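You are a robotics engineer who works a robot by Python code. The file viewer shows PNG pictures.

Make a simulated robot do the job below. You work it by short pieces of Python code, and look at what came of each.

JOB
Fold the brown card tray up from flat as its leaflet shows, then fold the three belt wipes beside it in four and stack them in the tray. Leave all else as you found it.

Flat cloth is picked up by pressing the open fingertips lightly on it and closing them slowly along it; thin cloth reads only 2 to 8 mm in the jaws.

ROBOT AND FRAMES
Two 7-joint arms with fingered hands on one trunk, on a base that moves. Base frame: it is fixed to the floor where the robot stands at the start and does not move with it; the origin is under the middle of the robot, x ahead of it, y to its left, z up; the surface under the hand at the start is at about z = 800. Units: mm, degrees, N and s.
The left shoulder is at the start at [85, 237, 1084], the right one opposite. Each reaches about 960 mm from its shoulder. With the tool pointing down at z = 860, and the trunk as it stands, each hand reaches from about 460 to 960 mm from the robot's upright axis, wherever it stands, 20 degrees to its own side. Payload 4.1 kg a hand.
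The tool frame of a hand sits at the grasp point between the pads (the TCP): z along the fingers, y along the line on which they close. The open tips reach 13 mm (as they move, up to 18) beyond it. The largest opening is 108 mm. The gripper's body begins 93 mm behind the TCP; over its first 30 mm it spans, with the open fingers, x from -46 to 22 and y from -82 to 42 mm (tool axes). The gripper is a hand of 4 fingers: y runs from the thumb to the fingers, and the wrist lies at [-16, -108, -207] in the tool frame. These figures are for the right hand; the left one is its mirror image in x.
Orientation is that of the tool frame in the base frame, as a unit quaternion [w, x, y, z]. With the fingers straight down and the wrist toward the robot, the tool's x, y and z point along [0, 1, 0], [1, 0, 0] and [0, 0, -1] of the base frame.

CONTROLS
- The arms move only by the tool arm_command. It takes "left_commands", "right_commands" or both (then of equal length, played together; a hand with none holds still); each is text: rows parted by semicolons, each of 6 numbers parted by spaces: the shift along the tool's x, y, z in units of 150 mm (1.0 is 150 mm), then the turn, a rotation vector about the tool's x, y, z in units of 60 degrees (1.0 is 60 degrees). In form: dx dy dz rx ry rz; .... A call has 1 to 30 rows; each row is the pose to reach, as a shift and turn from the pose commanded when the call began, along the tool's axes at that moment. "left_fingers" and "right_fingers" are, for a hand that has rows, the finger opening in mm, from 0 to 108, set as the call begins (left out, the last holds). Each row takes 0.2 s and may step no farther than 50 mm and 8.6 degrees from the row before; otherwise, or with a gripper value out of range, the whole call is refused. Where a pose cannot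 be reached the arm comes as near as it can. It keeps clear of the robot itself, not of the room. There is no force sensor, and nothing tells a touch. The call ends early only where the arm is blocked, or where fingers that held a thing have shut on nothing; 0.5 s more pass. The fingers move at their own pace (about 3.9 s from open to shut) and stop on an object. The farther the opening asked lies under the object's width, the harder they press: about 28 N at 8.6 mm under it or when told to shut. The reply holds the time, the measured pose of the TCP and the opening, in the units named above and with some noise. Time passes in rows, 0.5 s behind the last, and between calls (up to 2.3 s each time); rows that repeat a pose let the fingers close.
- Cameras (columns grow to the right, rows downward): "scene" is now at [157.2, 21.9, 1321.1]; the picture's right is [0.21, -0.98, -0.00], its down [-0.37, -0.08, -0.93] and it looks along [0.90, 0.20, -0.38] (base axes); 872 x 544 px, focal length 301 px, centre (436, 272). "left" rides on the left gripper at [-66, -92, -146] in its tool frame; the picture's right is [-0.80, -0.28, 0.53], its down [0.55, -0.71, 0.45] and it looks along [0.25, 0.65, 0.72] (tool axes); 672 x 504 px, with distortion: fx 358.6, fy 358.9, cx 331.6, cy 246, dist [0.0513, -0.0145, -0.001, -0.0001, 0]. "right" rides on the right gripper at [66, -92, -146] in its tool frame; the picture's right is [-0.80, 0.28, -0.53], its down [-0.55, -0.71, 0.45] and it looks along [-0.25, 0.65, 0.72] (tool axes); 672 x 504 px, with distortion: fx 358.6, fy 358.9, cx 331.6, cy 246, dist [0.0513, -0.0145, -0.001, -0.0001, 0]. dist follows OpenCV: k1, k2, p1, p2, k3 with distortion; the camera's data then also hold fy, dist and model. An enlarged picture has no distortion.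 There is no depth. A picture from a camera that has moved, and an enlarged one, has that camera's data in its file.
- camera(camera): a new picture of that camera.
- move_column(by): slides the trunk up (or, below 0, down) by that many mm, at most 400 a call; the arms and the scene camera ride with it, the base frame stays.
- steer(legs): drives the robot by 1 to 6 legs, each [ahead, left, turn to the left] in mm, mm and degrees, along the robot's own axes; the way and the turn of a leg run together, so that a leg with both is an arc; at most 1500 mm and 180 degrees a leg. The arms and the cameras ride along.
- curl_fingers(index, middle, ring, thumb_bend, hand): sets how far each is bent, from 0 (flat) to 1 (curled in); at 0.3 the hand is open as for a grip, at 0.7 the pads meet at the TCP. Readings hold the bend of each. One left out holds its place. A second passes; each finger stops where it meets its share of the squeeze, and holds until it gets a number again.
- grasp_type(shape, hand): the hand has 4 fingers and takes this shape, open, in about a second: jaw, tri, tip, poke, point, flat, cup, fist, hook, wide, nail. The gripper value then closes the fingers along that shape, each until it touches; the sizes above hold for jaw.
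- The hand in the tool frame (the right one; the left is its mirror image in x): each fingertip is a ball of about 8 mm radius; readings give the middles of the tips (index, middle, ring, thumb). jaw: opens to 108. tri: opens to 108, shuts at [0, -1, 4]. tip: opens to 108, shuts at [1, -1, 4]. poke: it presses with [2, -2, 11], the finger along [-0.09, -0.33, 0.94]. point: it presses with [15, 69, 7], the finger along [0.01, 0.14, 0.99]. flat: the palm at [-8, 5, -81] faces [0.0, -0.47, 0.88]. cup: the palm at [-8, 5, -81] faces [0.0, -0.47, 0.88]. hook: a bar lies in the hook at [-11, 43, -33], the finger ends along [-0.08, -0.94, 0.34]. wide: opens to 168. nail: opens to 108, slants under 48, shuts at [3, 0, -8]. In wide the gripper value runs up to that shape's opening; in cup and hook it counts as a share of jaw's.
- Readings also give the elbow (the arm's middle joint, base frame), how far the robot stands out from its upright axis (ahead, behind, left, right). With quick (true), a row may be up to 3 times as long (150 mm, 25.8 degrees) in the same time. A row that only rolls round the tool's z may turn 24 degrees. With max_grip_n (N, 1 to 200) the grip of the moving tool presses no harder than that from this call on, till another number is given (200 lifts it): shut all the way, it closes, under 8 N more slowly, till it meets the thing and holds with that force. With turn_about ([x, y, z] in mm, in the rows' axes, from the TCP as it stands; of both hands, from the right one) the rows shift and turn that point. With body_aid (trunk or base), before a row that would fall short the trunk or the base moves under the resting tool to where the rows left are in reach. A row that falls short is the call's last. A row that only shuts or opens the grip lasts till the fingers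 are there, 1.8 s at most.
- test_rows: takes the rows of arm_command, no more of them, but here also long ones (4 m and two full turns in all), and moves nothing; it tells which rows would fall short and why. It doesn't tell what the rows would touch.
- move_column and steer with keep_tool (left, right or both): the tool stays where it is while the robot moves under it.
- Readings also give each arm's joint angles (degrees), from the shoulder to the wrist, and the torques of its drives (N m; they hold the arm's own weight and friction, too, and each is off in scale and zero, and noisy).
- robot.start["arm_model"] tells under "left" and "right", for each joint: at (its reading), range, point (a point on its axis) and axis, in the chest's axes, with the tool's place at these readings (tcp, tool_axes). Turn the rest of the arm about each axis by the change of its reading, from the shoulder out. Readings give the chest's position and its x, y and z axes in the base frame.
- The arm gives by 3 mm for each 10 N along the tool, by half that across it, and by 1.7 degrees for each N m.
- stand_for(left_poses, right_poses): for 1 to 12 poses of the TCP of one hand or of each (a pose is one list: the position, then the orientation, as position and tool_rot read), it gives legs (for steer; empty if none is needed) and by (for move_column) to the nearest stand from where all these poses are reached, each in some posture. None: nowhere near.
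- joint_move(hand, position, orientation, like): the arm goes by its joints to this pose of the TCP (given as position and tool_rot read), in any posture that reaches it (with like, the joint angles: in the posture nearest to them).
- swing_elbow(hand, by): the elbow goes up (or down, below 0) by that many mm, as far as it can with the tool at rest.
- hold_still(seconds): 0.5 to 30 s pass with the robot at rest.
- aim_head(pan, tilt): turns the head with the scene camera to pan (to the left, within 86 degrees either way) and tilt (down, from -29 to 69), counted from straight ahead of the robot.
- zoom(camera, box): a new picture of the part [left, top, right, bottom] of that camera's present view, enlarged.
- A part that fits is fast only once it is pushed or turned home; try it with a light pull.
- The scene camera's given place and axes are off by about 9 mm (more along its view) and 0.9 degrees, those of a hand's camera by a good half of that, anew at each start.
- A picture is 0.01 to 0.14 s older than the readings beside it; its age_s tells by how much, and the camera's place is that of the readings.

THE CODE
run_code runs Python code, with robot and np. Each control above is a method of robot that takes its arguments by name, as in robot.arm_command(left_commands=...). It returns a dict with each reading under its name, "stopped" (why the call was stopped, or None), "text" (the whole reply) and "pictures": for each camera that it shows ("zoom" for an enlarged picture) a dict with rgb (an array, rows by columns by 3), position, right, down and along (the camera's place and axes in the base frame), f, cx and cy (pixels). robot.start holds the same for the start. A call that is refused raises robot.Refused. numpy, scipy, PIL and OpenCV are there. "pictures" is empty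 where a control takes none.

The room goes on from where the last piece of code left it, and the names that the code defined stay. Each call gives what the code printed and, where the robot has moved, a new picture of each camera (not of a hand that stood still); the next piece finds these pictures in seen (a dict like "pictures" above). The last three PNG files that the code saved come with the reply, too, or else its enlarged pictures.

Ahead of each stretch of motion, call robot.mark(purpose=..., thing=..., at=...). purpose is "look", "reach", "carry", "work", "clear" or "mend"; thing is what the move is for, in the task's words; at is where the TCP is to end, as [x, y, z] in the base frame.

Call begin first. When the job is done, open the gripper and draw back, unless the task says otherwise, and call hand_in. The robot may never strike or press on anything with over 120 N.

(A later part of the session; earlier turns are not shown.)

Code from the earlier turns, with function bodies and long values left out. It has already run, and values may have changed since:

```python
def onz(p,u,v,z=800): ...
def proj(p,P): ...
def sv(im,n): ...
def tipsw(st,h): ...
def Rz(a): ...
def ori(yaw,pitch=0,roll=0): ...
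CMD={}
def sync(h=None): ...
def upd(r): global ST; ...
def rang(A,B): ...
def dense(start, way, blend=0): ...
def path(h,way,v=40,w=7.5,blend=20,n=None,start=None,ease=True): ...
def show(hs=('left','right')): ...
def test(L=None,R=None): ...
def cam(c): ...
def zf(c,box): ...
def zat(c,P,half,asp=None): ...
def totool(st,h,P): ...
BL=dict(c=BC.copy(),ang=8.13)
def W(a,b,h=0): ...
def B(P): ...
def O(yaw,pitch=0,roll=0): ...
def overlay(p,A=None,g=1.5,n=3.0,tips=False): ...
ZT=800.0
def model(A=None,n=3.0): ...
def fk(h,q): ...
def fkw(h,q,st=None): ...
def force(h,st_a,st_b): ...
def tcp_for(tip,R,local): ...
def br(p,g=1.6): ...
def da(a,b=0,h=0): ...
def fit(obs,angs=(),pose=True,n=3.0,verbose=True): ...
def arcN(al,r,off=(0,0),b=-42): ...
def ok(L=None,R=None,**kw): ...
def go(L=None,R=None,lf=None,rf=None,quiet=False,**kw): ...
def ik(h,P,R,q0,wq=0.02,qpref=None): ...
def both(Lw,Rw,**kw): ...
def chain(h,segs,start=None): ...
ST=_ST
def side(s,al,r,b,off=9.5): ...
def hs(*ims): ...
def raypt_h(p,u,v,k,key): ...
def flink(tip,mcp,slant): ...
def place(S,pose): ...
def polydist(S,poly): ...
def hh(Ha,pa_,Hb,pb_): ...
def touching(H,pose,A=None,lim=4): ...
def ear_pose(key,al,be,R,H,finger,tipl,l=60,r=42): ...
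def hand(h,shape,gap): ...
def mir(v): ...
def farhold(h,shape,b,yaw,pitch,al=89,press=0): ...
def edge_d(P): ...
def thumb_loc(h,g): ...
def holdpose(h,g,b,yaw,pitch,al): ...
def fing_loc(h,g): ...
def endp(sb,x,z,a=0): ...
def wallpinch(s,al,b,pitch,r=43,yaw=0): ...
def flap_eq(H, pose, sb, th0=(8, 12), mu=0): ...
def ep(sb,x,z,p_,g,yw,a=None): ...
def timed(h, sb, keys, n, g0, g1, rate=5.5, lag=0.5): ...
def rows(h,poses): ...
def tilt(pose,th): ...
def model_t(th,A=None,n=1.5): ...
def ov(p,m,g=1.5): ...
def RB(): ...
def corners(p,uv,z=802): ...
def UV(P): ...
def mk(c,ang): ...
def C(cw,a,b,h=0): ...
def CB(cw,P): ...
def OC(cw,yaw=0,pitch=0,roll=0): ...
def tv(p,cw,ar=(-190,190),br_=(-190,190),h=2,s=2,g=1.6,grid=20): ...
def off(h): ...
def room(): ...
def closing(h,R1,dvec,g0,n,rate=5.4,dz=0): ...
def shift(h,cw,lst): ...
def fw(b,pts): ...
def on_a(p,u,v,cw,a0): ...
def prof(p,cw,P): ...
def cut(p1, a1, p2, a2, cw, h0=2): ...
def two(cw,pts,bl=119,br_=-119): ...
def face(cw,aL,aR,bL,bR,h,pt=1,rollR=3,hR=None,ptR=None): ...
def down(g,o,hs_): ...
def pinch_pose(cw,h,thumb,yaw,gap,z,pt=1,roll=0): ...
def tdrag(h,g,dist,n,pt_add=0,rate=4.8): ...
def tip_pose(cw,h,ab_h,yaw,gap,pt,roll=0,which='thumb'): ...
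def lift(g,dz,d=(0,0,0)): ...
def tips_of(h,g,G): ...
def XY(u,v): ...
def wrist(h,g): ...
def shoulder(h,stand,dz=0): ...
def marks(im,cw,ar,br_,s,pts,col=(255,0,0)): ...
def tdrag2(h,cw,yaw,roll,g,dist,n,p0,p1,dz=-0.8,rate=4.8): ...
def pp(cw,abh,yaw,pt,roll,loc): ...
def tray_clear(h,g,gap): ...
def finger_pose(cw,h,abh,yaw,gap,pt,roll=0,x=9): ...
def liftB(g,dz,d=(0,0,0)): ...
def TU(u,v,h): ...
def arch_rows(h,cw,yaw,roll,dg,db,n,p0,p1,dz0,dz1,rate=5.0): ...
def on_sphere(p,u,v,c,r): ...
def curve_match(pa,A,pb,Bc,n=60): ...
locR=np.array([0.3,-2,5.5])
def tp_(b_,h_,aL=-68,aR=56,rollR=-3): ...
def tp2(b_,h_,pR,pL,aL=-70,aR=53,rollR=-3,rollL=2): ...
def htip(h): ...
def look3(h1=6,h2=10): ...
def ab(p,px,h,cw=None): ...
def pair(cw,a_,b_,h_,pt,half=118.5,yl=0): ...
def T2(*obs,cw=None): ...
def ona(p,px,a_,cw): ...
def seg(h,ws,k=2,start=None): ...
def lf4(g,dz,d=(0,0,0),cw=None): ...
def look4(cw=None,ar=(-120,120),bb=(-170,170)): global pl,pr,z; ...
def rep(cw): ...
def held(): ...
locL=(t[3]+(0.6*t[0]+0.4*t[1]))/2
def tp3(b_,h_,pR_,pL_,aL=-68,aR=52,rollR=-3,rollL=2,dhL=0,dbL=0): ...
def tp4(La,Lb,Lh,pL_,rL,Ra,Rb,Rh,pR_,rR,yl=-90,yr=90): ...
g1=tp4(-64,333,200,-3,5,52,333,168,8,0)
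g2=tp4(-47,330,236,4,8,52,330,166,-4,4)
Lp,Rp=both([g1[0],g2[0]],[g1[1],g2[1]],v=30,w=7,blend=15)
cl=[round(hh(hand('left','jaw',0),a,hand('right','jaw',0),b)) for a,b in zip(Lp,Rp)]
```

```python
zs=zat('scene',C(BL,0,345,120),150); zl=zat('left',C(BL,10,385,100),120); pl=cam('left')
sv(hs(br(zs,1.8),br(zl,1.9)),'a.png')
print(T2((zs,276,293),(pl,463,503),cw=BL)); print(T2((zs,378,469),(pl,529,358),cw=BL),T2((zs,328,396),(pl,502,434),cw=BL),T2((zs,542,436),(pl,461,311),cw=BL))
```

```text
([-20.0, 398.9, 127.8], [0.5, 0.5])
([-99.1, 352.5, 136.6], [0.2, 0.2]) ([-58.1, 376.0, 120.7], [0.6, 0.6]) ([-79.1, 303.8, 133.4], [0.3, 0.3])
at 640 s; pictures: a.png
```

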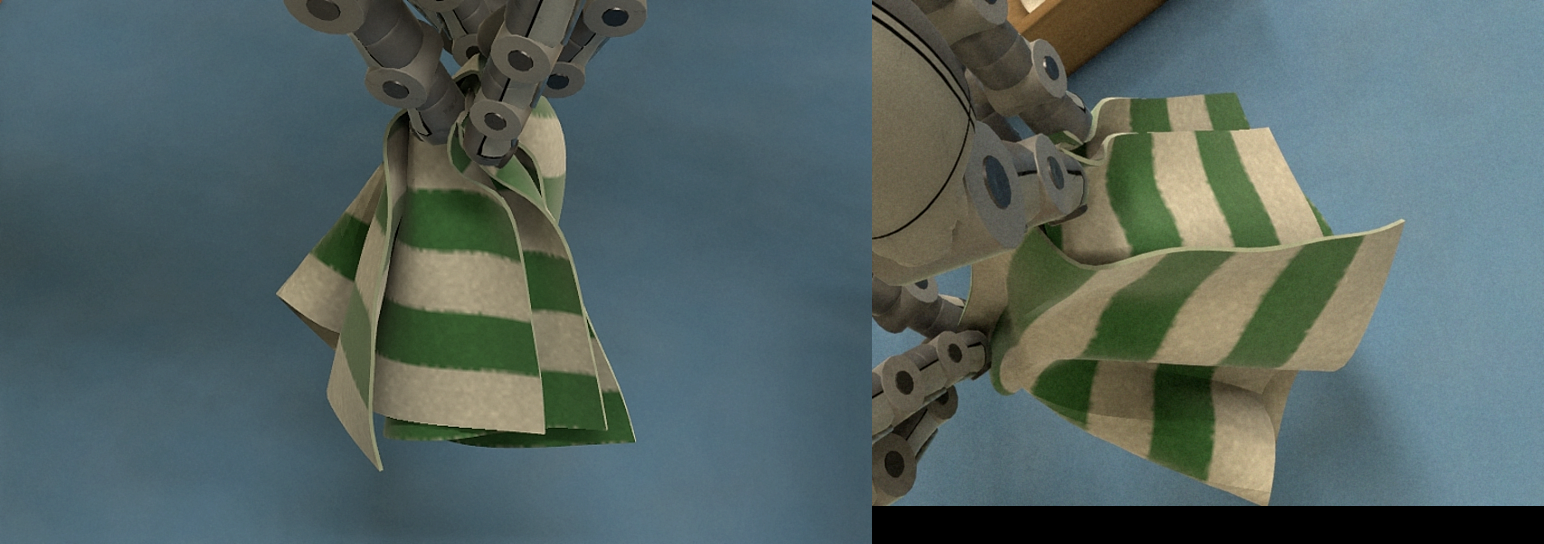

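```python
PR=CMD['right'][0]+CMD['right'][1]@locR
zl=zat('left',PR+Rz(9)@[-15,20,-10],55); zr=zat('right',PR+Rz(9)@[-15,0,-10],60)
sv(hs(br(zl,2.6),br(zr,2.2)),'a.png')
print(ST['right_fingertips'],[k for k in ST if 'bend' in k or 'curl' in k])
```

```text
[[4.5, -0.5, 2.5], [-10.6, -5.3, 0.5], [-26.8, 0.9, 0.1], [0.2, -14.4, 3.0]] ['left_bend', 'right_bend']
at 640 s; pictures: a.png
```

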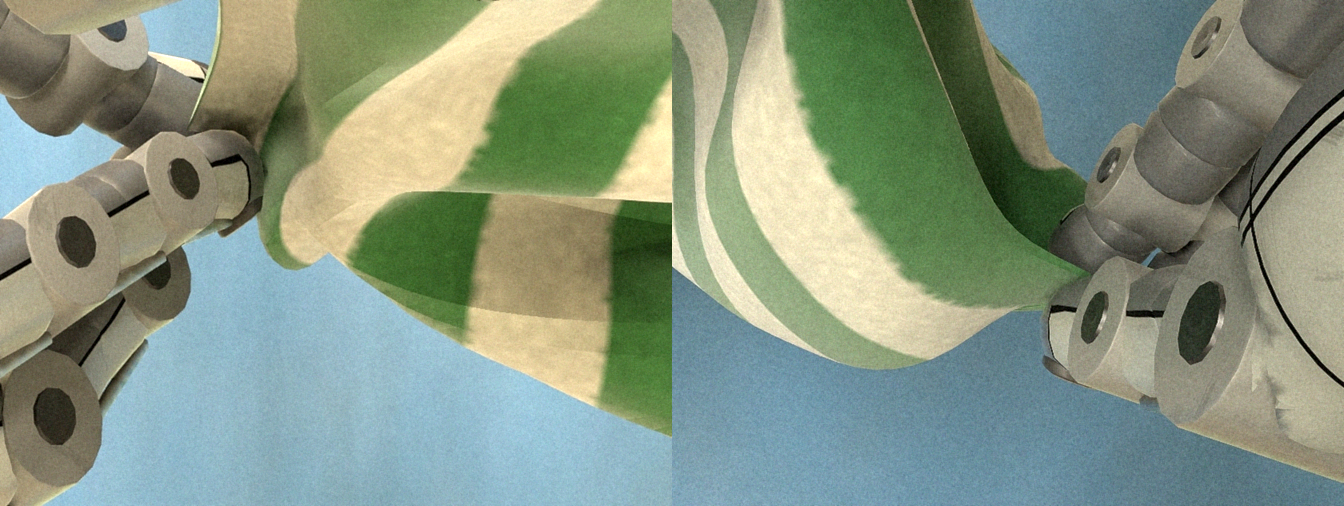

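```python
g1=tp4(-68,315,190,-6,3,52,315,166,12,0); g2=tp4(-68,290,142,-16,2,53,290,160,28,-3)
Lp,Rp=both([g1[0],g2[0]],[g1[1],g2[1]],v=25,w=7,blend=15)
cl=[round(hh(hand('left','jaw',0),a,hand('right','jaw',0),b)) for a,b in zip(Lp,Rp)]; print(cl,[round(np.linalg.norm(a[0]+a[1]@locL-b[0]-b[1]@locR)) for a,b in zip(Lp,Rp)])
robot.mark(purpose='carry',thing='green belt wipe',at=list(g2[0][0].round(0)))
go(L=Lp,R=Rp,quiet=True); held(); room()
zs=zat('scene',C(BL,0,305,90),150); zl=zat('left',C(BL,0,320,90),120); zr=zat('right',C(BL,-10,290,90),130)
sv(hs(br(zs,1.8),br(zl,1.9)),'a.png'); sv(br(zr,1.9),'c.png')
```

```text
[28, 41, 51, 59, 56, 55] [120, 120, 121, 121, 121, 122]
TEXT: ["left joints allow a turn about the tool's z of: [90.0, -20.0]", "right joints allow a turn about the tool's z of: [70.0, -140.0]"]
left thumb-index 15.1 thumb-middle 20.9
right thumb-index 14.6 thumb-middle 14.3
elbows [[137.0, 765.0], [120.0, 102.0]] 1417.0 1150.0 stands out [730.0, 290.0, 320.0, 480.0]
at 643 s; pictures: scene, right, left, a.png, c.png
```

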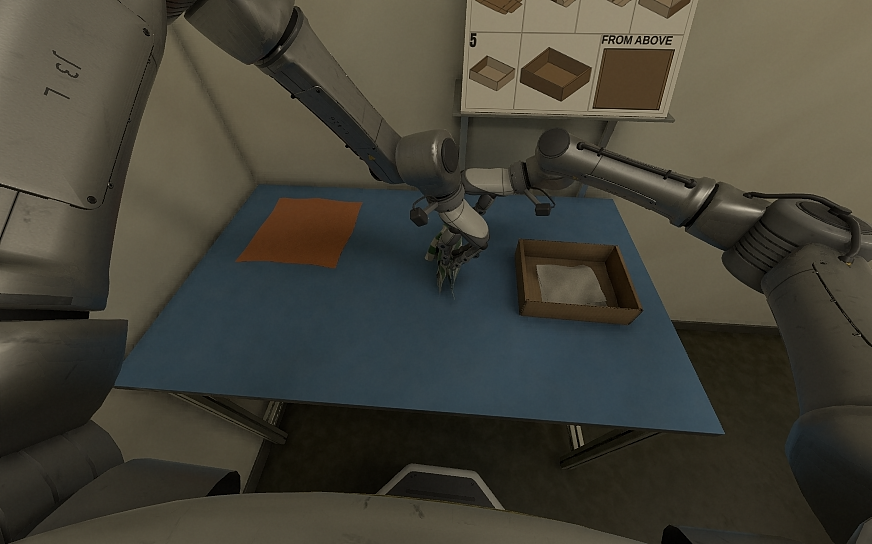

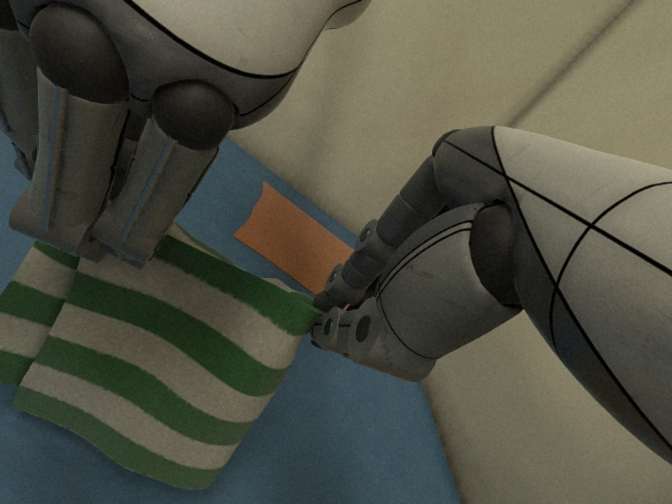

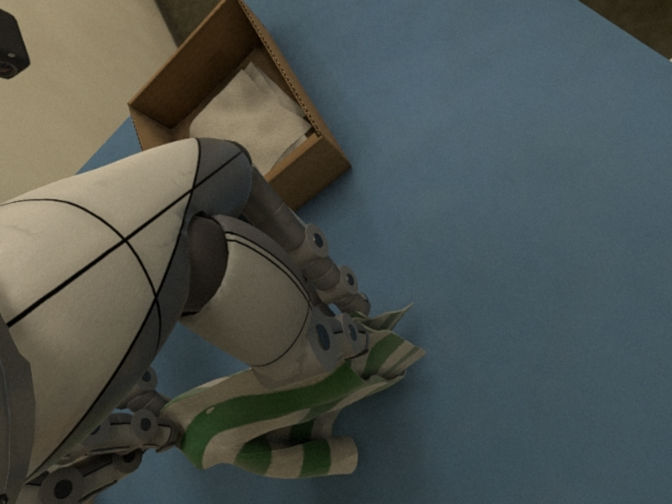

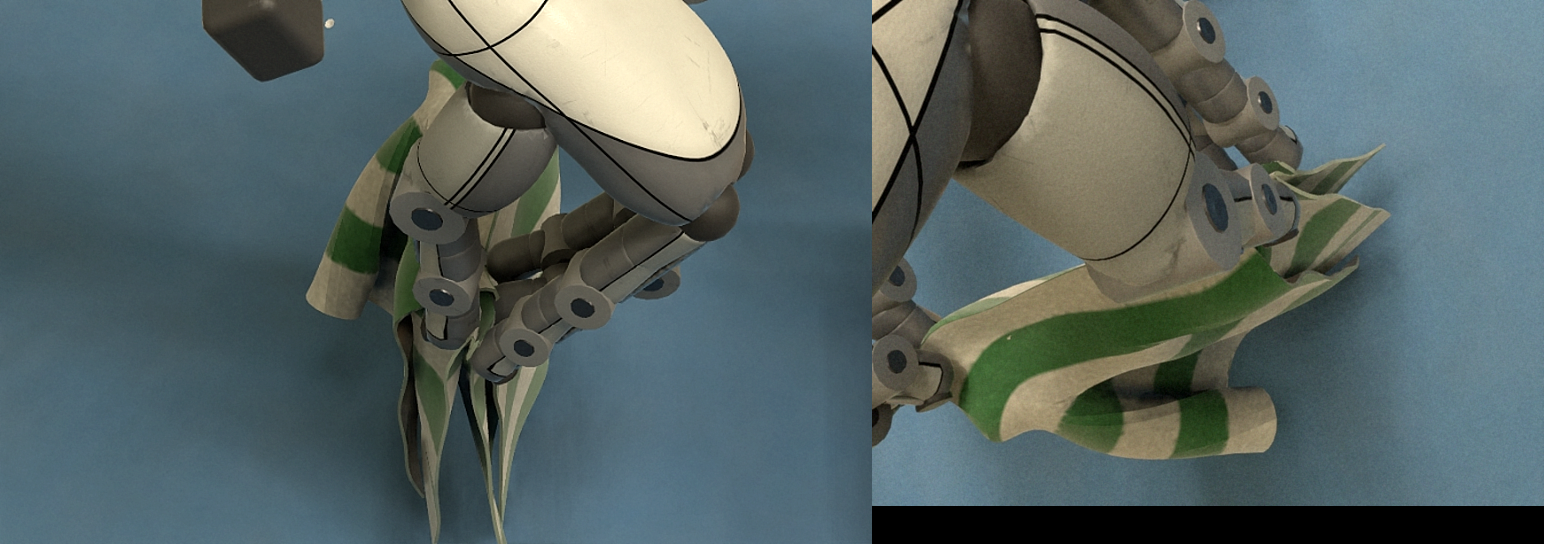

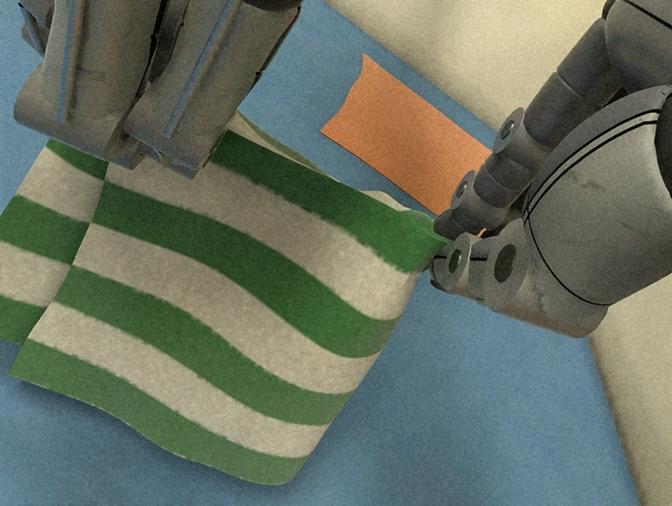

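```python
plan2=[(200,138,46,-26,15),(130,122,50,-30,40),(72,108,50,-30,55),(20,86,40,-22,70),(-22,60,26,-12,80),(-53,39,12,-4,85),(-69,27,4,2,90)]
def wp(b_,h_,pr_,pl_,th,d=17): t=np.radians(th); return tp4(-68,b_+d*np.sin(t),h_-d*np.cos(t),pl_,2,53,b_,h_,pr_,-3)
W2=[wp(*p) for p in plan2]
Lp,Rp=both([w[0] for w in W2],[w[1] for w in W2],v=26,w=6,blend=15)
print(len(Lp),ok(Lp,Rp))
print('dist',[round(np.linalg.norm(a[0]+a[1]@locL-b[0]-b[1]@locR)) for a,b in zip(Lp,Rp)])
print('hh',min(hh(hand('left','jaw',0),a,hand('right','jaw',0),b) for a,b in zip(Lp,Rp)))
for h,pth in (('left',Lp),('right',Rp)):
    cs=[tray_clear(h,g,0) for g in pth]; print(h,{k:min(c[k] for c in cs) for k in cs[0]})
print(tray_clear('left',Lp[-1],30),tray_clear('right',Rp[-1],30))
```

```text
18 (True, ['every row is in reach'])
dist [122, 122, 122, 122, 123, 123, 124, 124, 125, 125, 126, 127, 126, 125, 124, 123, 122, 122]
hh 54.63173253838487
left {'near': 8, 'far': 126, 'left': 21, 'right': 15, 'floor': 18}
right {'near': 74, 'far': 6, 'left': 40, 'right': 10, 'floor': 21}
{'near': 8, 'far': 126, 'left': 112, 'right': 6, 'floor': 18} {'near': 116, 'far': 6, 'left': 134, 'right': 3, 'floor': 20}
at 646 s; pictures: scene
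```

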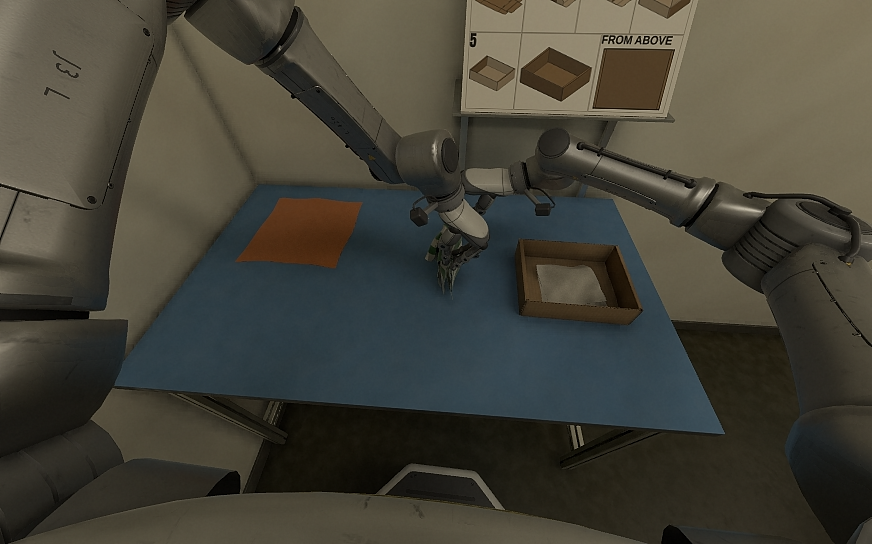

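```python
from scipy.interpolate import PchipInterpolator
def plan_rows(pl_,f,v=24):
    A=np.array(pl_,float); s=np.r_[0,np.cumsum(np.linalg.norm(np.diff(A[:,:2],axis=0),axis=1))]
    I=PchipInterpolator(s,A); m=int(np.ceil(s[-1]/v))+1
    st=np.ones(m); st[0]=.55; st[-1]=.4; st[-2]=.7
    return [f(*I(x)) for x in np.cumsum(st)/st.sum()*s[-1]]
W2=plan_rows([(290,160,28,-16,0)]+plan2,wp)
Lp=[w[0] for w in W2]; Rp=[w[1] for w in W2]
print(len(Lp),[round(max(rang(a[1],b[1]) for a,b in zip(P_[:-1],P_[1:])),1) for P_ in (Lp,Rp)],[round(max(np.linalg.norm(a[0]-b[0]) for a,b in zip(P_[:-1],P_[1:])),1) for P_ in (Lp,Rp)])
bad=False
for h,pth in (('left',Lp),('right',Rp)):
    cs=[tray_clear(h,g,0) for g in pth]; m_={k:min(c[k] for c in cs) for k in cs[0]}; print(h,m_); bad|=min(m_.values())<4
robot.mark(purpose='carry',thing='green belt wipe',at=list(Rp[-1][0].round(0)))
if not bad:
    go(L=Lp,R=Rp,quiet=True); held(); room()
    look3(14,14)
```

```text
18 [np.float64(4.9), np.float64(8.9)] [np.float64(22.5), np.float64(23.8)]
left {'near': 8, 'far': 126, 'left': 21, 'right': 15, 'floor': 18}
right {'near': 73, 'far': 6, 'left': 41, 'right': 10, 'floor': 21}
Traceback (most recent call last):
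  File "code345", line 16, in <module>
    go(L=Lp,R=Rp,quiet=True); held(); room()
    ~~^^^^^^^^^^^^^^^^^^^^^^
  File "code33", line 16, in go
    r=_go(L,R,lf,rf,quiet,**kw)
  File "code10", line 68, in go
    r=upd(robot.arm_command(**a))
          ~~~~~~~~~~~~~~~~~^^^^^
Refused: row 16 steps farther than a row can; nothing moved
at 646 s; pictures: scene
```

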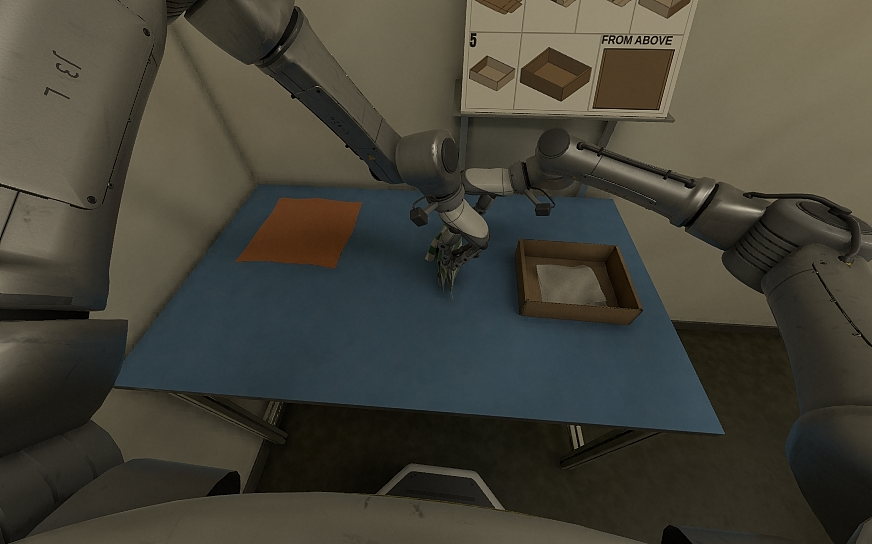

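```python
W2=plan_rows([(290,160,28,-16,0)]+plan2,wp,v=20)
Lp=[w[0] for w in W2]; Rp=[w[1] for w in W2]
print(len(Lp),[round(max(rang(a[1],b[1]) for a,b in zip(P_[:-1],P_[1:])),1) for P_ in (Lp,Rp)])
robot.mark(purpose='carry',thing='green belt wipe',at=list(Rp[-1][0].round(0)))
go(L=Lp,R=Rp,quiet=True); held(); room()
look3(14,14)
```

```text
21 [np.float64(4.3), np.float64(7.7)]
TEXT: ["left joints allow a turn about the tool's z of: [10.0, -20.0]", "right joints allow a turn about the tool's z of: [80.0, -110.0]"]
left thumb-index 15.1 thumb-middle 21.3
right thumb-index 14.5 thumb-middle 13.5
elbows [[136.0, 589.0], [34.0, 9.0]] 1132.0 1104.0 stands out [720.0, 290.0, 320.0, 580.0]
at 652 s; pictures: scene, right, left, b.png, c.png
```

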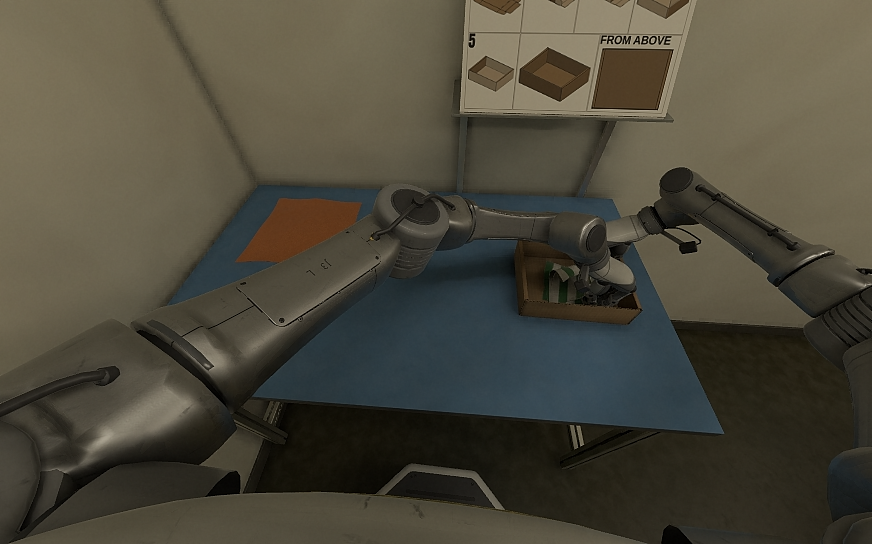

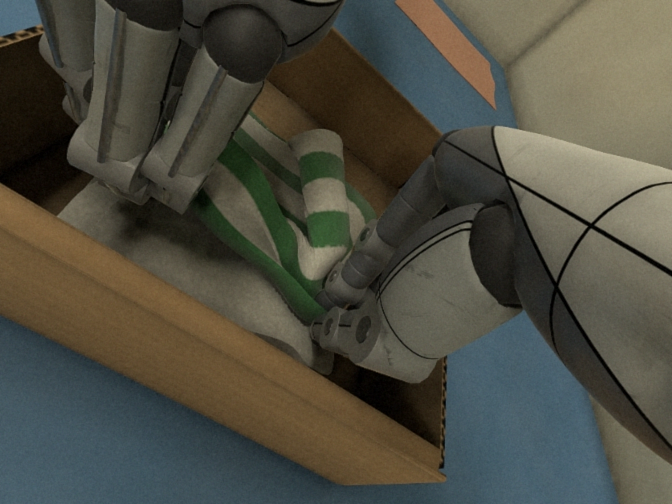

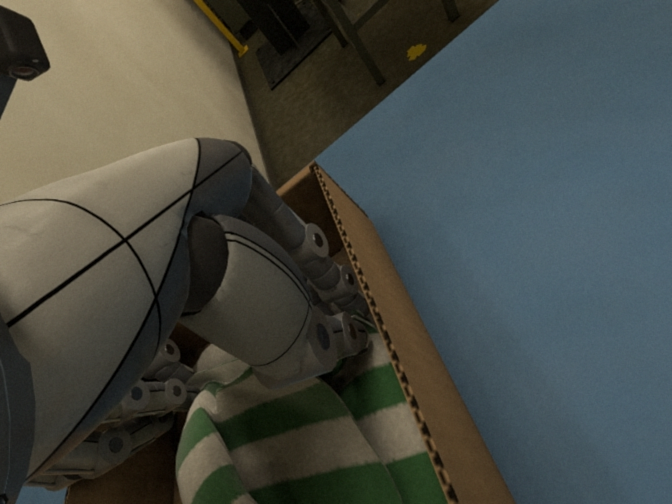

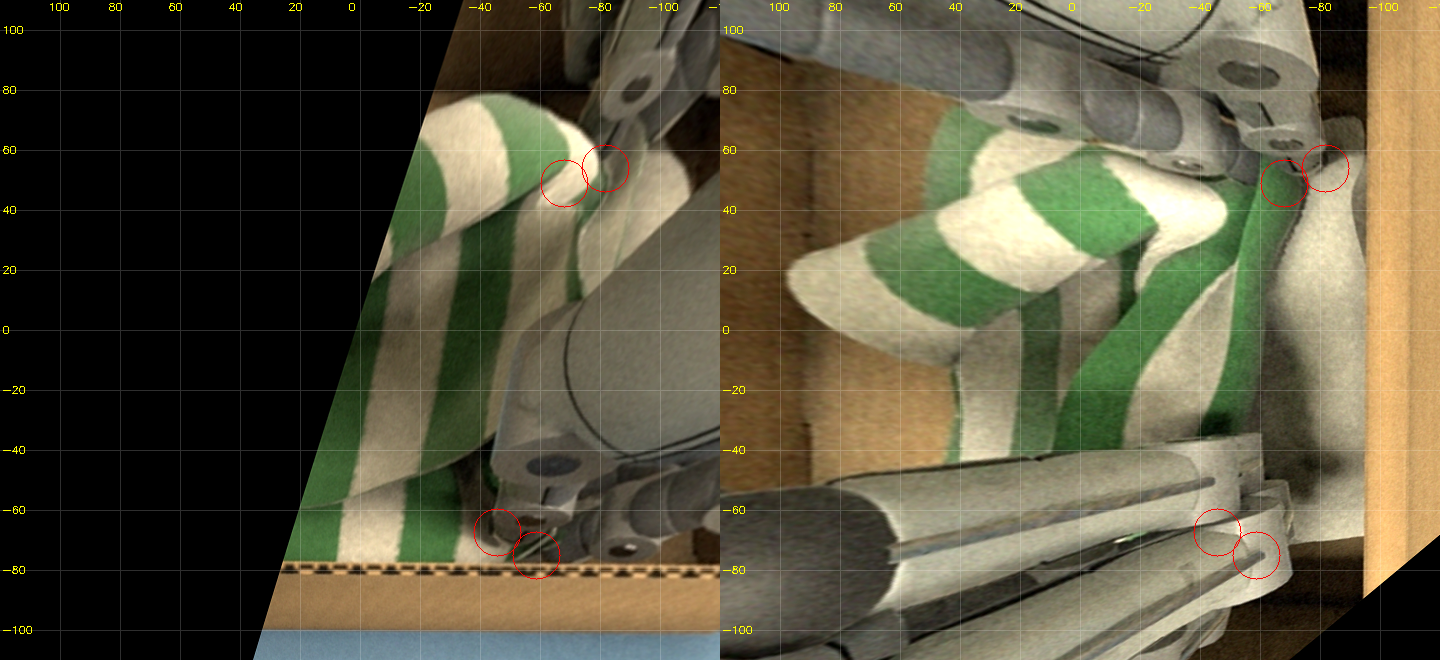

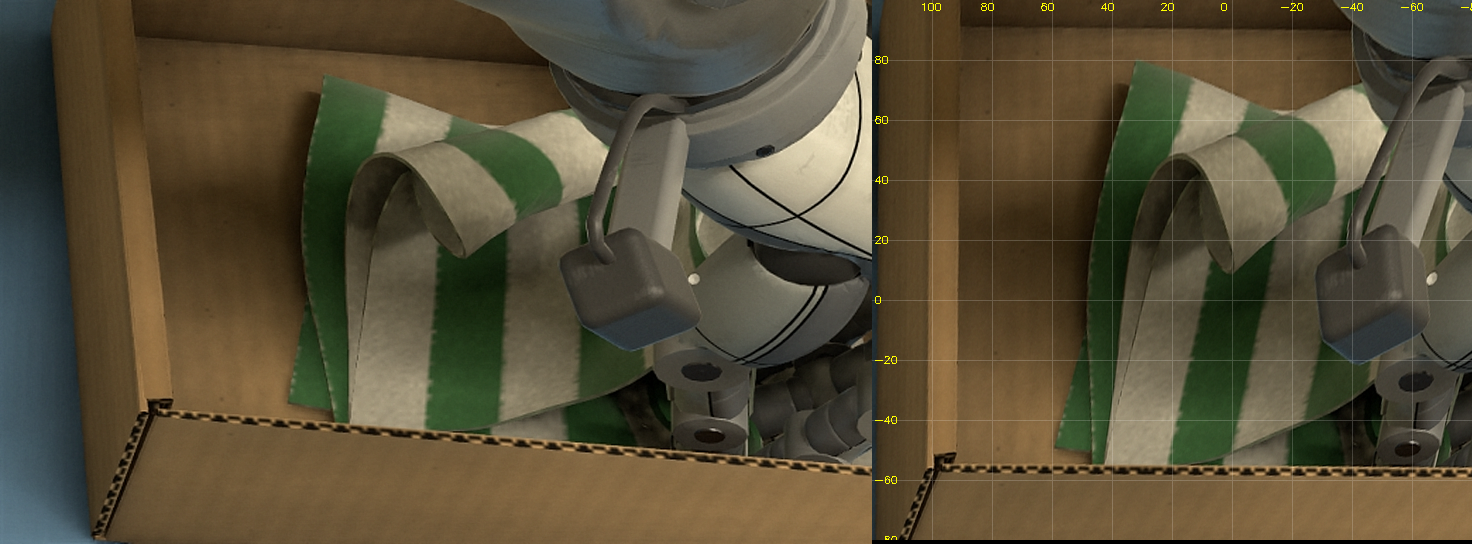

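```python
zs=zat('scene',C(BL,25,5,25),85); zr=zat('right',C(BL,25,5,30),75)
sv(hs(br(zs,1.8),br(zr,2.0)),'a.png')
zl=zat('left',C(BL,30,-50,25),70); zr2=zat('right',C(BL,0,-85,15),90); sv(hs(br(zl,2.4),br(zr2,2.2)),'b.png')
```

```text
at 652 s; pictures: a.png, b.png
```

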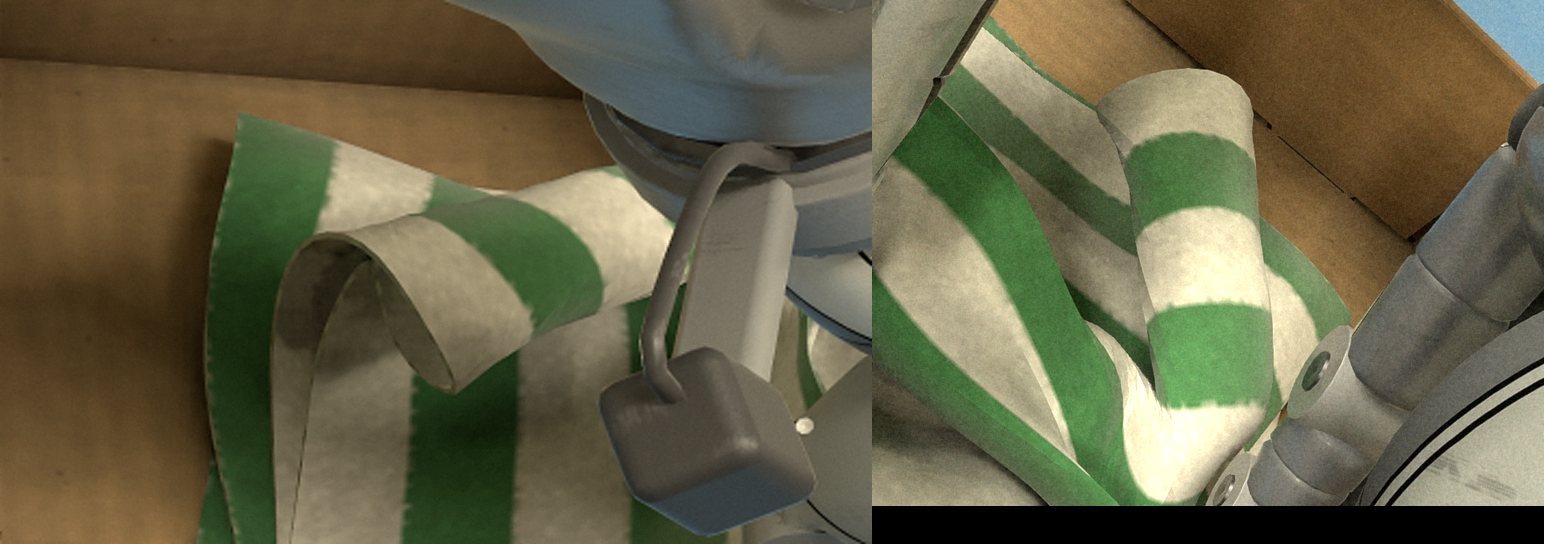

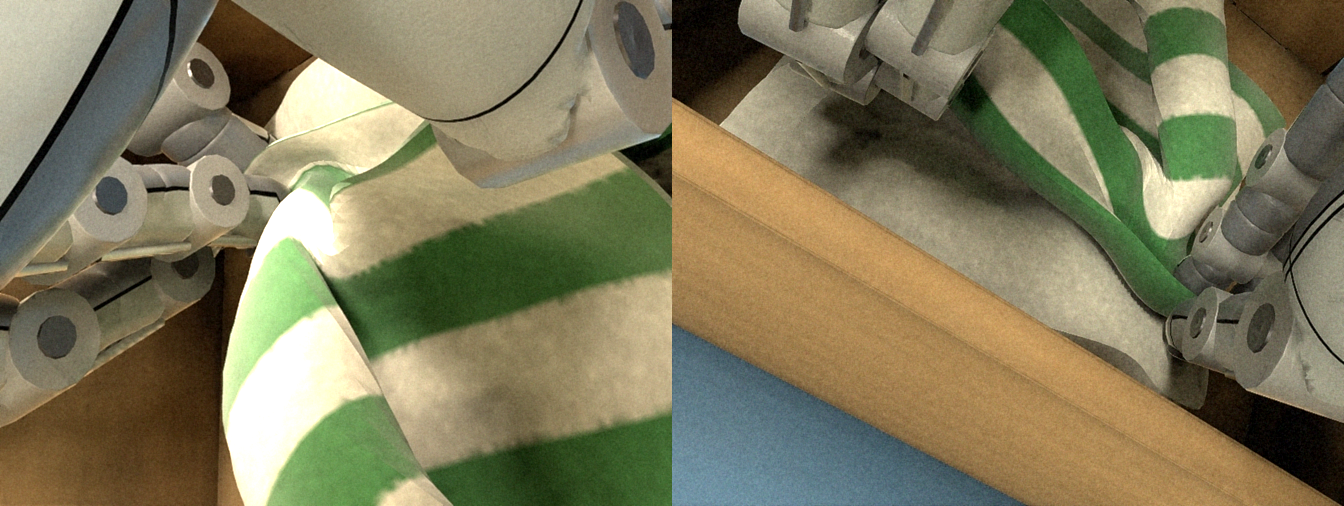

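```python
for a_,b_ in [((454,392),(225,108)),((530,338),(255,165)),((602,310),(264,235))]: print(T2((zs,*a_),(zr,*b_),cw=BL))
def epi(p1,px,p2,hs_=(15,25,35,45,55,65)):
    for h in hs_:
        X=onz(p1,px[0],px[1],ZT+h); print('  ',CB(BL,X).round()[0],proj(p2,X)[0].round())
print('arch top'); epi(zs,(350,238),zr)
print('far-left corner bottom half'); epi(zs,(240,115),zr,(8,12,16,20,25))
print('side'); epi(zs,(280,290),zr,(12,16,20,25,30,35))
print(CB(BL,tipsw(ST,'left')).round(),CB(BL,tipsw(ST,'right')).round()); show()
```

```text
([-12.9, 12.5, 35.9], [0.2, 0.2])
([-1.9, -2.1, 40.0], [0.2, 0.2])
([6.7, -17.2, 39.3], [0.1, 0.1])
arch top
   [41. 17. 15.] [366. 299.]
   [33. 22. 25.] [368. 244.]
   [24. 26. 35.] [369. 186.]
   [15. 30. 45.] [370. 126.]
   [ 7. 34. 55.] [372.  62.]
   [-2. 38. 65.] [373.  -6.]
far-left corner bottom half
   [79. 32.  8.] [471. 363.]
   [76. 34. 12.] [472. 344.]
   [72. 35. 16.] [473. 324.]
   [68. 37. 20.] [474. 304.]
   [64. 39. 25.] [475. 279.]
side
   [29. 32. 12.] [335. 240.]
   [26. 34. 16.] [336. 219.]
   [22. 35. 20.] [336. 198.]
   [18. 37. 25.] [337. 171.]
   [14. 39. 30.] [337. 143.]
   [10. 41. 35.] [338. 114.]
[[-75. -59.  27.]
 [-54. -62.  27.]
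 [-40. -61.  31.]
 [-67. -46.  26.]] [[ 49. -68.  30.]
 [ 64. -74.  33.]
 [ 81. -68.  34.]
 [ 54. -82.  29.]]
left pos [ 642.  -195.   830.4] err [0.4 0.2 0.3] aerr 0.2 gap 0.0 q [83.3, -5.4, -96.4, 41.3, -55.3, 34.0, 133.3] elb [458.1, 193.0, 1132.0]
   tips [[-8.1, -1.5, 3.2], [12.9, 2.1, 4.3], [27.1, 0.8, 0.0], [-0.4, -14.5, 3.6]] tq [21.64, 3.39, 7.38, 0.04, 1.47, -0.07, 0.09]
right pos [ 762.6 -184.3  832.9] err [ 0.9 -1.1  0.3] aerr 0.2 gap 0.0 q [50.0, 56.0, -47.6, 72.3, 112.0, -71.8, -77.7] elb [459.0, -396.0, 1104.0]
   tips [[5.0, 0.2, 2.3], [-10.6, -5.3, 0.5], [-26.8, 0.9, 0.1], [0.0, -13.4, 2.6]] tq [20.39, 12.91, 10.52, 1.65, -0.82, 0.28, 0.11]
at 652 s; pictures: none, as the robot has not moved
```

```python
HR=hand('right','jaw',0)
def spread(th,yaw,hth,gs,pts,roll=0): return [tip_pose(BL,'left',(th[0],th[1],hth),yaw,g,p,roll) for g,p in zip(gs,pts)]
gs=[10,25,40,55,70,85,100,108]; pts=[6,8,12,17,20,18,14,10]
up1=liftB(CMD['left'],55,(5,25,0))
for yaw,th in [(35,(-58,-20)),(20,(-58,-5)),(10,(-58,5)),(0,(-58,12))]:
    S=spread(th,yaw,20,gs,pts)
    pth=path('left',[liftB(CMD['left'],25,(0,5,0)),up1,liftB(S[0],50),S[0]])+S
    print(yaw,ok(pth,None))
    print('   hh',[round(hh(hand('left','jaw',g),s,HR,CMD['right'])) for g,s in zip(gs,S)],'tray',[min(v for k,v in tray_clear('left',s,g).items() if k!='floor') for g,s in zip(gs,S)])
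    print('   ',[CB(BL,tips_of('left',s,g)[1]).round()[0].tolist() for g,s in zip(gs,S)])
```

```text
35 (False, ["left hand would fall short: row 7, 8, 9, 10, 11, 12, 13, 14, 15, 16, 17, 18, 19, 20, 21, 22, 23, 24, 25, 26, 27, 28, 29 (row 7: the arm would meet the robot's body; short by 1.0 mm and 6.0 degrees; no clear posture reaches the last pose from here; it does with the base 0.0 mm ahead and -100.0 to the left; it does with the tool turned by [-11.0, -10.0, -3.0] degrees about the base axes; with body_aid the robot looks for a place from which the rows are in reach)"])
   hh [40, 38, 39, 42, 40, 34, 26, 22] tray [8, 10, 12, 12, 14, 20, 26, 28]
    [[-43.0, 3.0, 21.0], [-30.0, 10.0, 24.0], [-18.0, 18.0, 30.0], [-6.0, 24.0, 39.0], [5.0, 31.0, 48.0], [18.0, 39.0, 50.0], [32.0, 47.0, 46.0], [40.0, 52.0, 40.0]]
20 (False, ["left hand would fall short: row 7, 8, 9, 10, 11, 12, 13, 14, 15, 16, 17, 18, 19, 20, 21, 22, 23, 24, 25, 26, 27 (row 7: the arm would meet the robot's body; short by 2.0 mm and 5.0 degrees; the last pose is in reach with the trunk moved by -100.0 mm; with body_aid the robot looks for a place from which the rows are in reach)"])
   hh [52, 47, 42, 38, 36, 33, 31, 29] tray [6, 9, 10, 10, 12, 18, 25, 25]
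    [[-38.0, 13.0, 21.0], [-23.0, 17.0, 24.0], [-9.0, 21.0, 30.0], [3.0, 24.0, 39.0], [16.0, 28.0, 48.0], [31.0, 32.0, 50.0], [46.0, 36.0, 46.0], [56.0, 39.0, 40.0]]
10 (False, ["left hand would fall short: row 7, 8, 9, 10, 11, 12, 13, 14, 15, 16, 17, 18, 19, 20, 21, 22, 23, 24, 25 (row 7: the arm would meet the robot's body; short by 3.0 mm and 6.0 degrees; another posture of the arm reaches the last pose; with body_aid the robot looks for a place from which the rows are in reach)"])
   hh [54, 47, 39, 35, 31, 29, 27, 25] tray [6, 8, 9, 9, 10, 17, 25, 22]
    [[-35.0, 19.0, 21.0], [-20.0, 21.0, 24.0], [-6.0, 22.0, 30.0], [8.0, 23.0, 39.0], [21.0, 24.0, 48.0], [36.0, 26.0, 50.0], [52.0, 28.0, 46.0], [61.0, 29.0, 40.0]]
0 (False, ["left hand would fall short: row 7, 8, 9, 10, 11, 12, 13, 14, 15, 16, 17, 18, 19, 20, 21, 22, 23, 24 (row 7: the arm would meet the robot's body; short by 3.0 mm and 5.0 degrees; another posture of the arm reaches the last pose; with body_aid the robot looks for a place from which the rows are in reach)"])
   hh [55, 46, 36, 30, 25, 21, 18, 17] tray [6, 8, 9, 8, 10, 16, 24, 23]
    [[-33.0, 22.0, 21.0], [-18.0, 21.0, 24.0], [-3.0, 20.0, 30.0], [10.0, 19.0, 39.0], [23.0, 18.0, 48.0], [38.0, 16.0, 50.0], [54.0, 15.0, 46.0], [64.0, 15.0, 40.0]]
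at 652 s; pictures: scene
```

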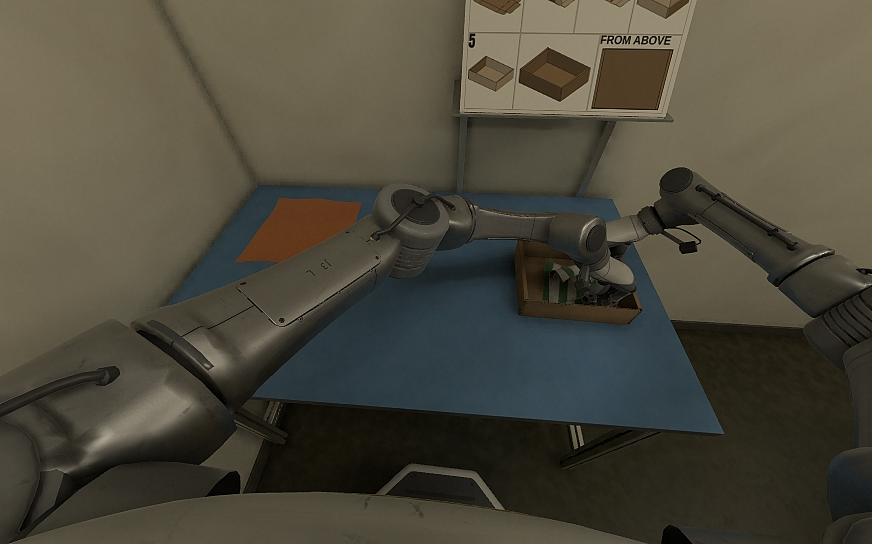

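```python
l0,r0=CMD['left'],CMD['right']
Lp=[liftB(l0,-2,(0,0,0)),liftB(l0,-3,(0,0,0)),liftB(l0,-3,(0,1,0)),liftB(l0,-3,(0,2,0)),liftB(l0,-2,(0,3,0)),liftB(l0,0,(0,3,0)),liftB(l0,6,(0,3,0)),liftB(l0,16,(0,2,0)),liftB(l0,30,(0,2,0)),liftB(l0,48,(-2,4,0))]
Rp=[liftB(r0,-1,(0,0,0)),liftB(r0,-2,(0,1,0)),liftB(r0,-2,(0,3,0)),liftB(r0,-2,(0,4,0)),liftB(r0,-1,(0,5,0)),liftB(r0,1,(0,5,0)),liftB(r0,7,(0,4,0)),liftB(r0,17,(0,2,0)),liftB(r0,31,(0,0,0)),liftB(r0,48,(0,-2,0))]
gL=(C(BL,-60,235,185),OC(BL,-75,8,0))
Lp2=path('left',[liftB(l0,85,(-5,25,0)),(C(BL,-65,100,165),OC(BL,-85,4,0)),gL],start=Lp[-1],v=42)
Rp2=path('right',[(C(BL,45,-62,105),OC(BL,85,4,0))],start=Rp[-1],n=4)
print(ok(Lp+Lp2,Rp+Rp2))
print([min(v for k,v in tray_clear('left',s,32).items() if k!='floor') for s in Lp[3:]+Lp2],[min(v for k,v in tray_clear('right',s,28).items() if k!='floor') for s in Rp[3:]+Rp2])
robot.mark(purpose='clear',thing='green belt wipe',at=list(gL[0].round(0)))
go(L=Lp+Lp2,R=Rp+Rp2,lf=32,rf=28,quiet=True); room()
look3(14,14)
```

```text
(True, ['every row is in reach'])
[7, 8, 8, 8, 7, 7, 11, 24, 47, 62, 76, 83, 94, 104, 125, 137] [6, 6, 6, 6, 6, 6, 15, 19, 26, 33, 37]
TEXT: ["left joints allow a turn about the tool's z of: [360.0, -90.0]", "right joints allow a turn about the tool's z of: [210.0, -120.0]"]
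elbows [[145.0, 905.0], [25.0, -10.0]] 1298.0 1141.0 stands out [720.0, 290.0, 470.0, 600.0]
at 657 s; pictures: scene, right, left, b.png, c.png
```

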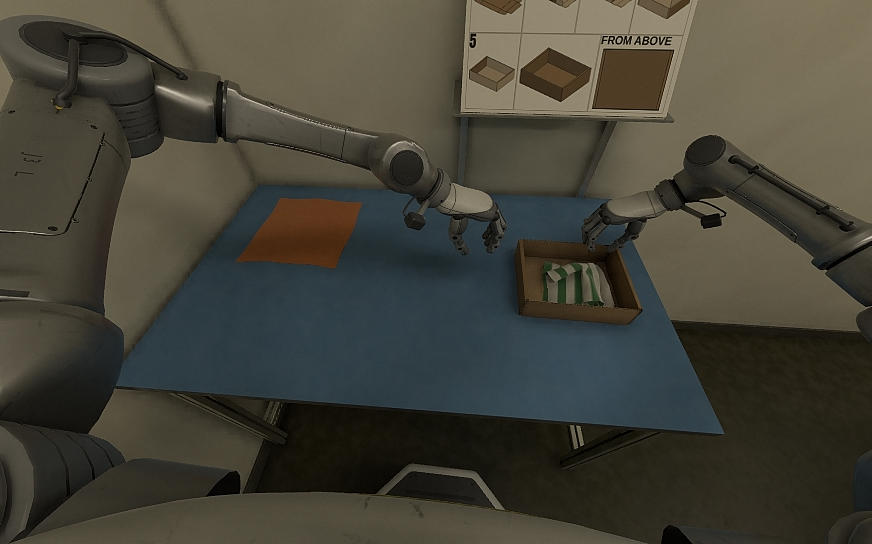

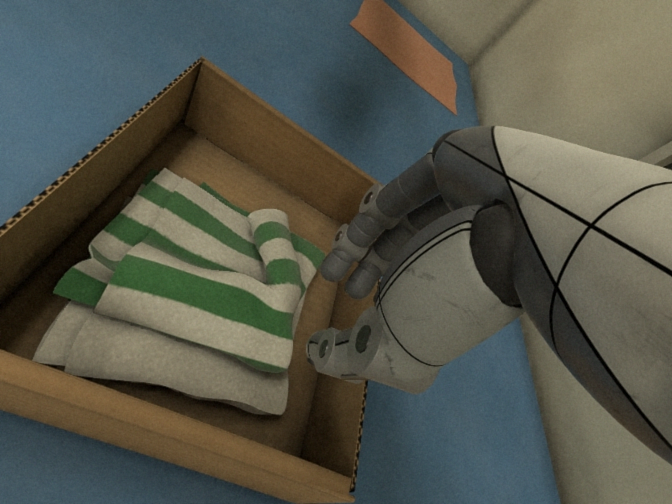

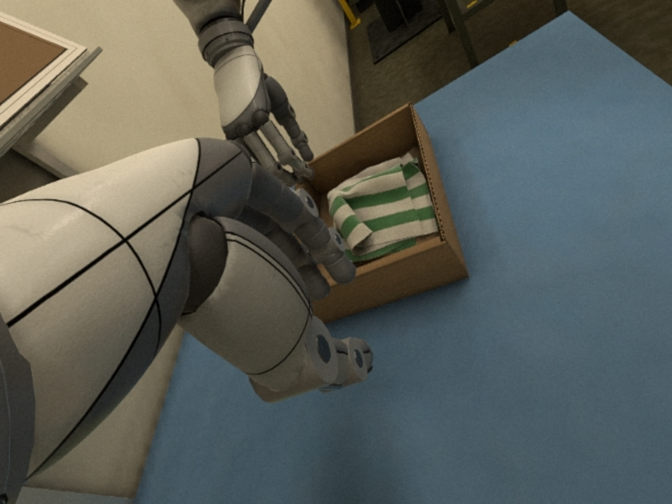

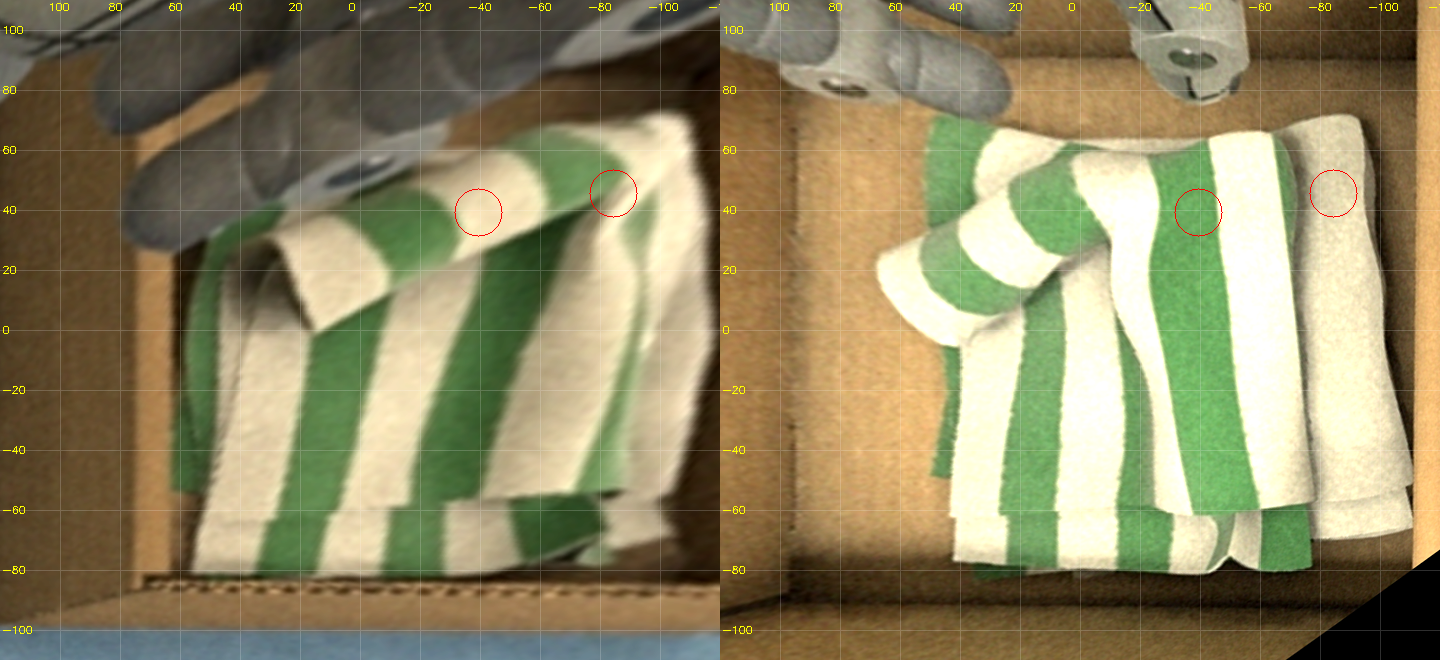

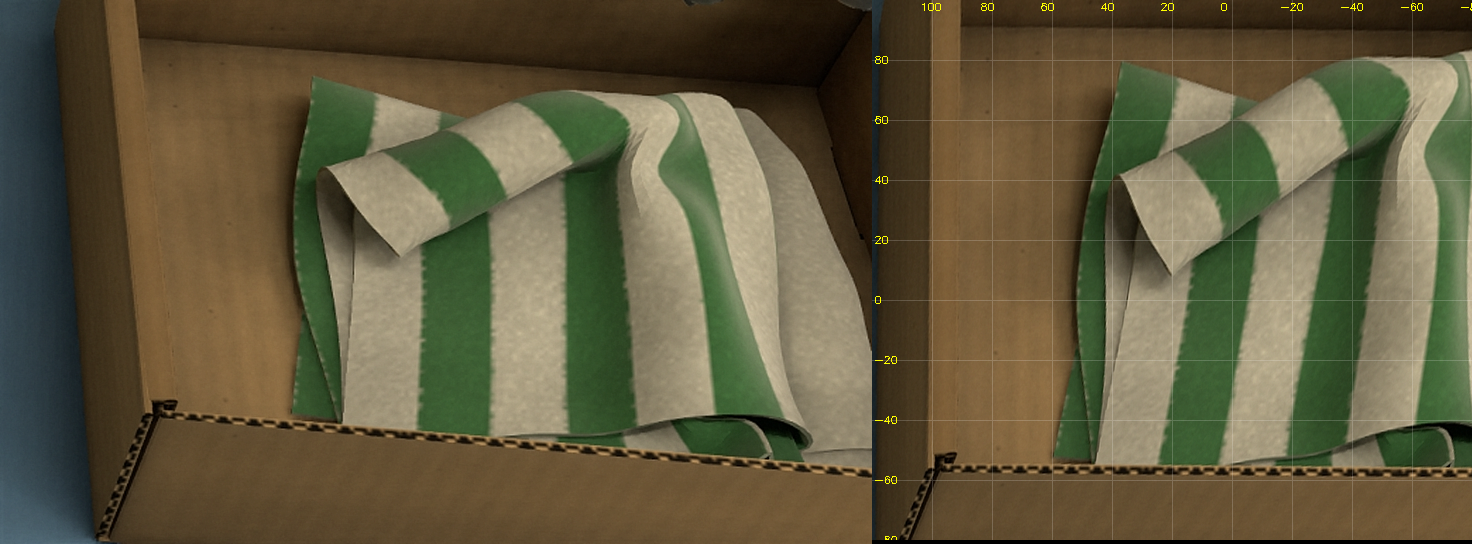

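```python
zs=zat('scene',C(BL,0,-10,20),115); zr=zat('right',C(BL,-5,-10,20),110); zl=zat('left',C(BL,-5,-10,20),110)
sv(hs(br(zs,1.7),br(zr,1.6)),'a.png'); sv(br(zl,1.7),'b.png')
```

```text
at 657 s; pictures: a.png, b.png
```

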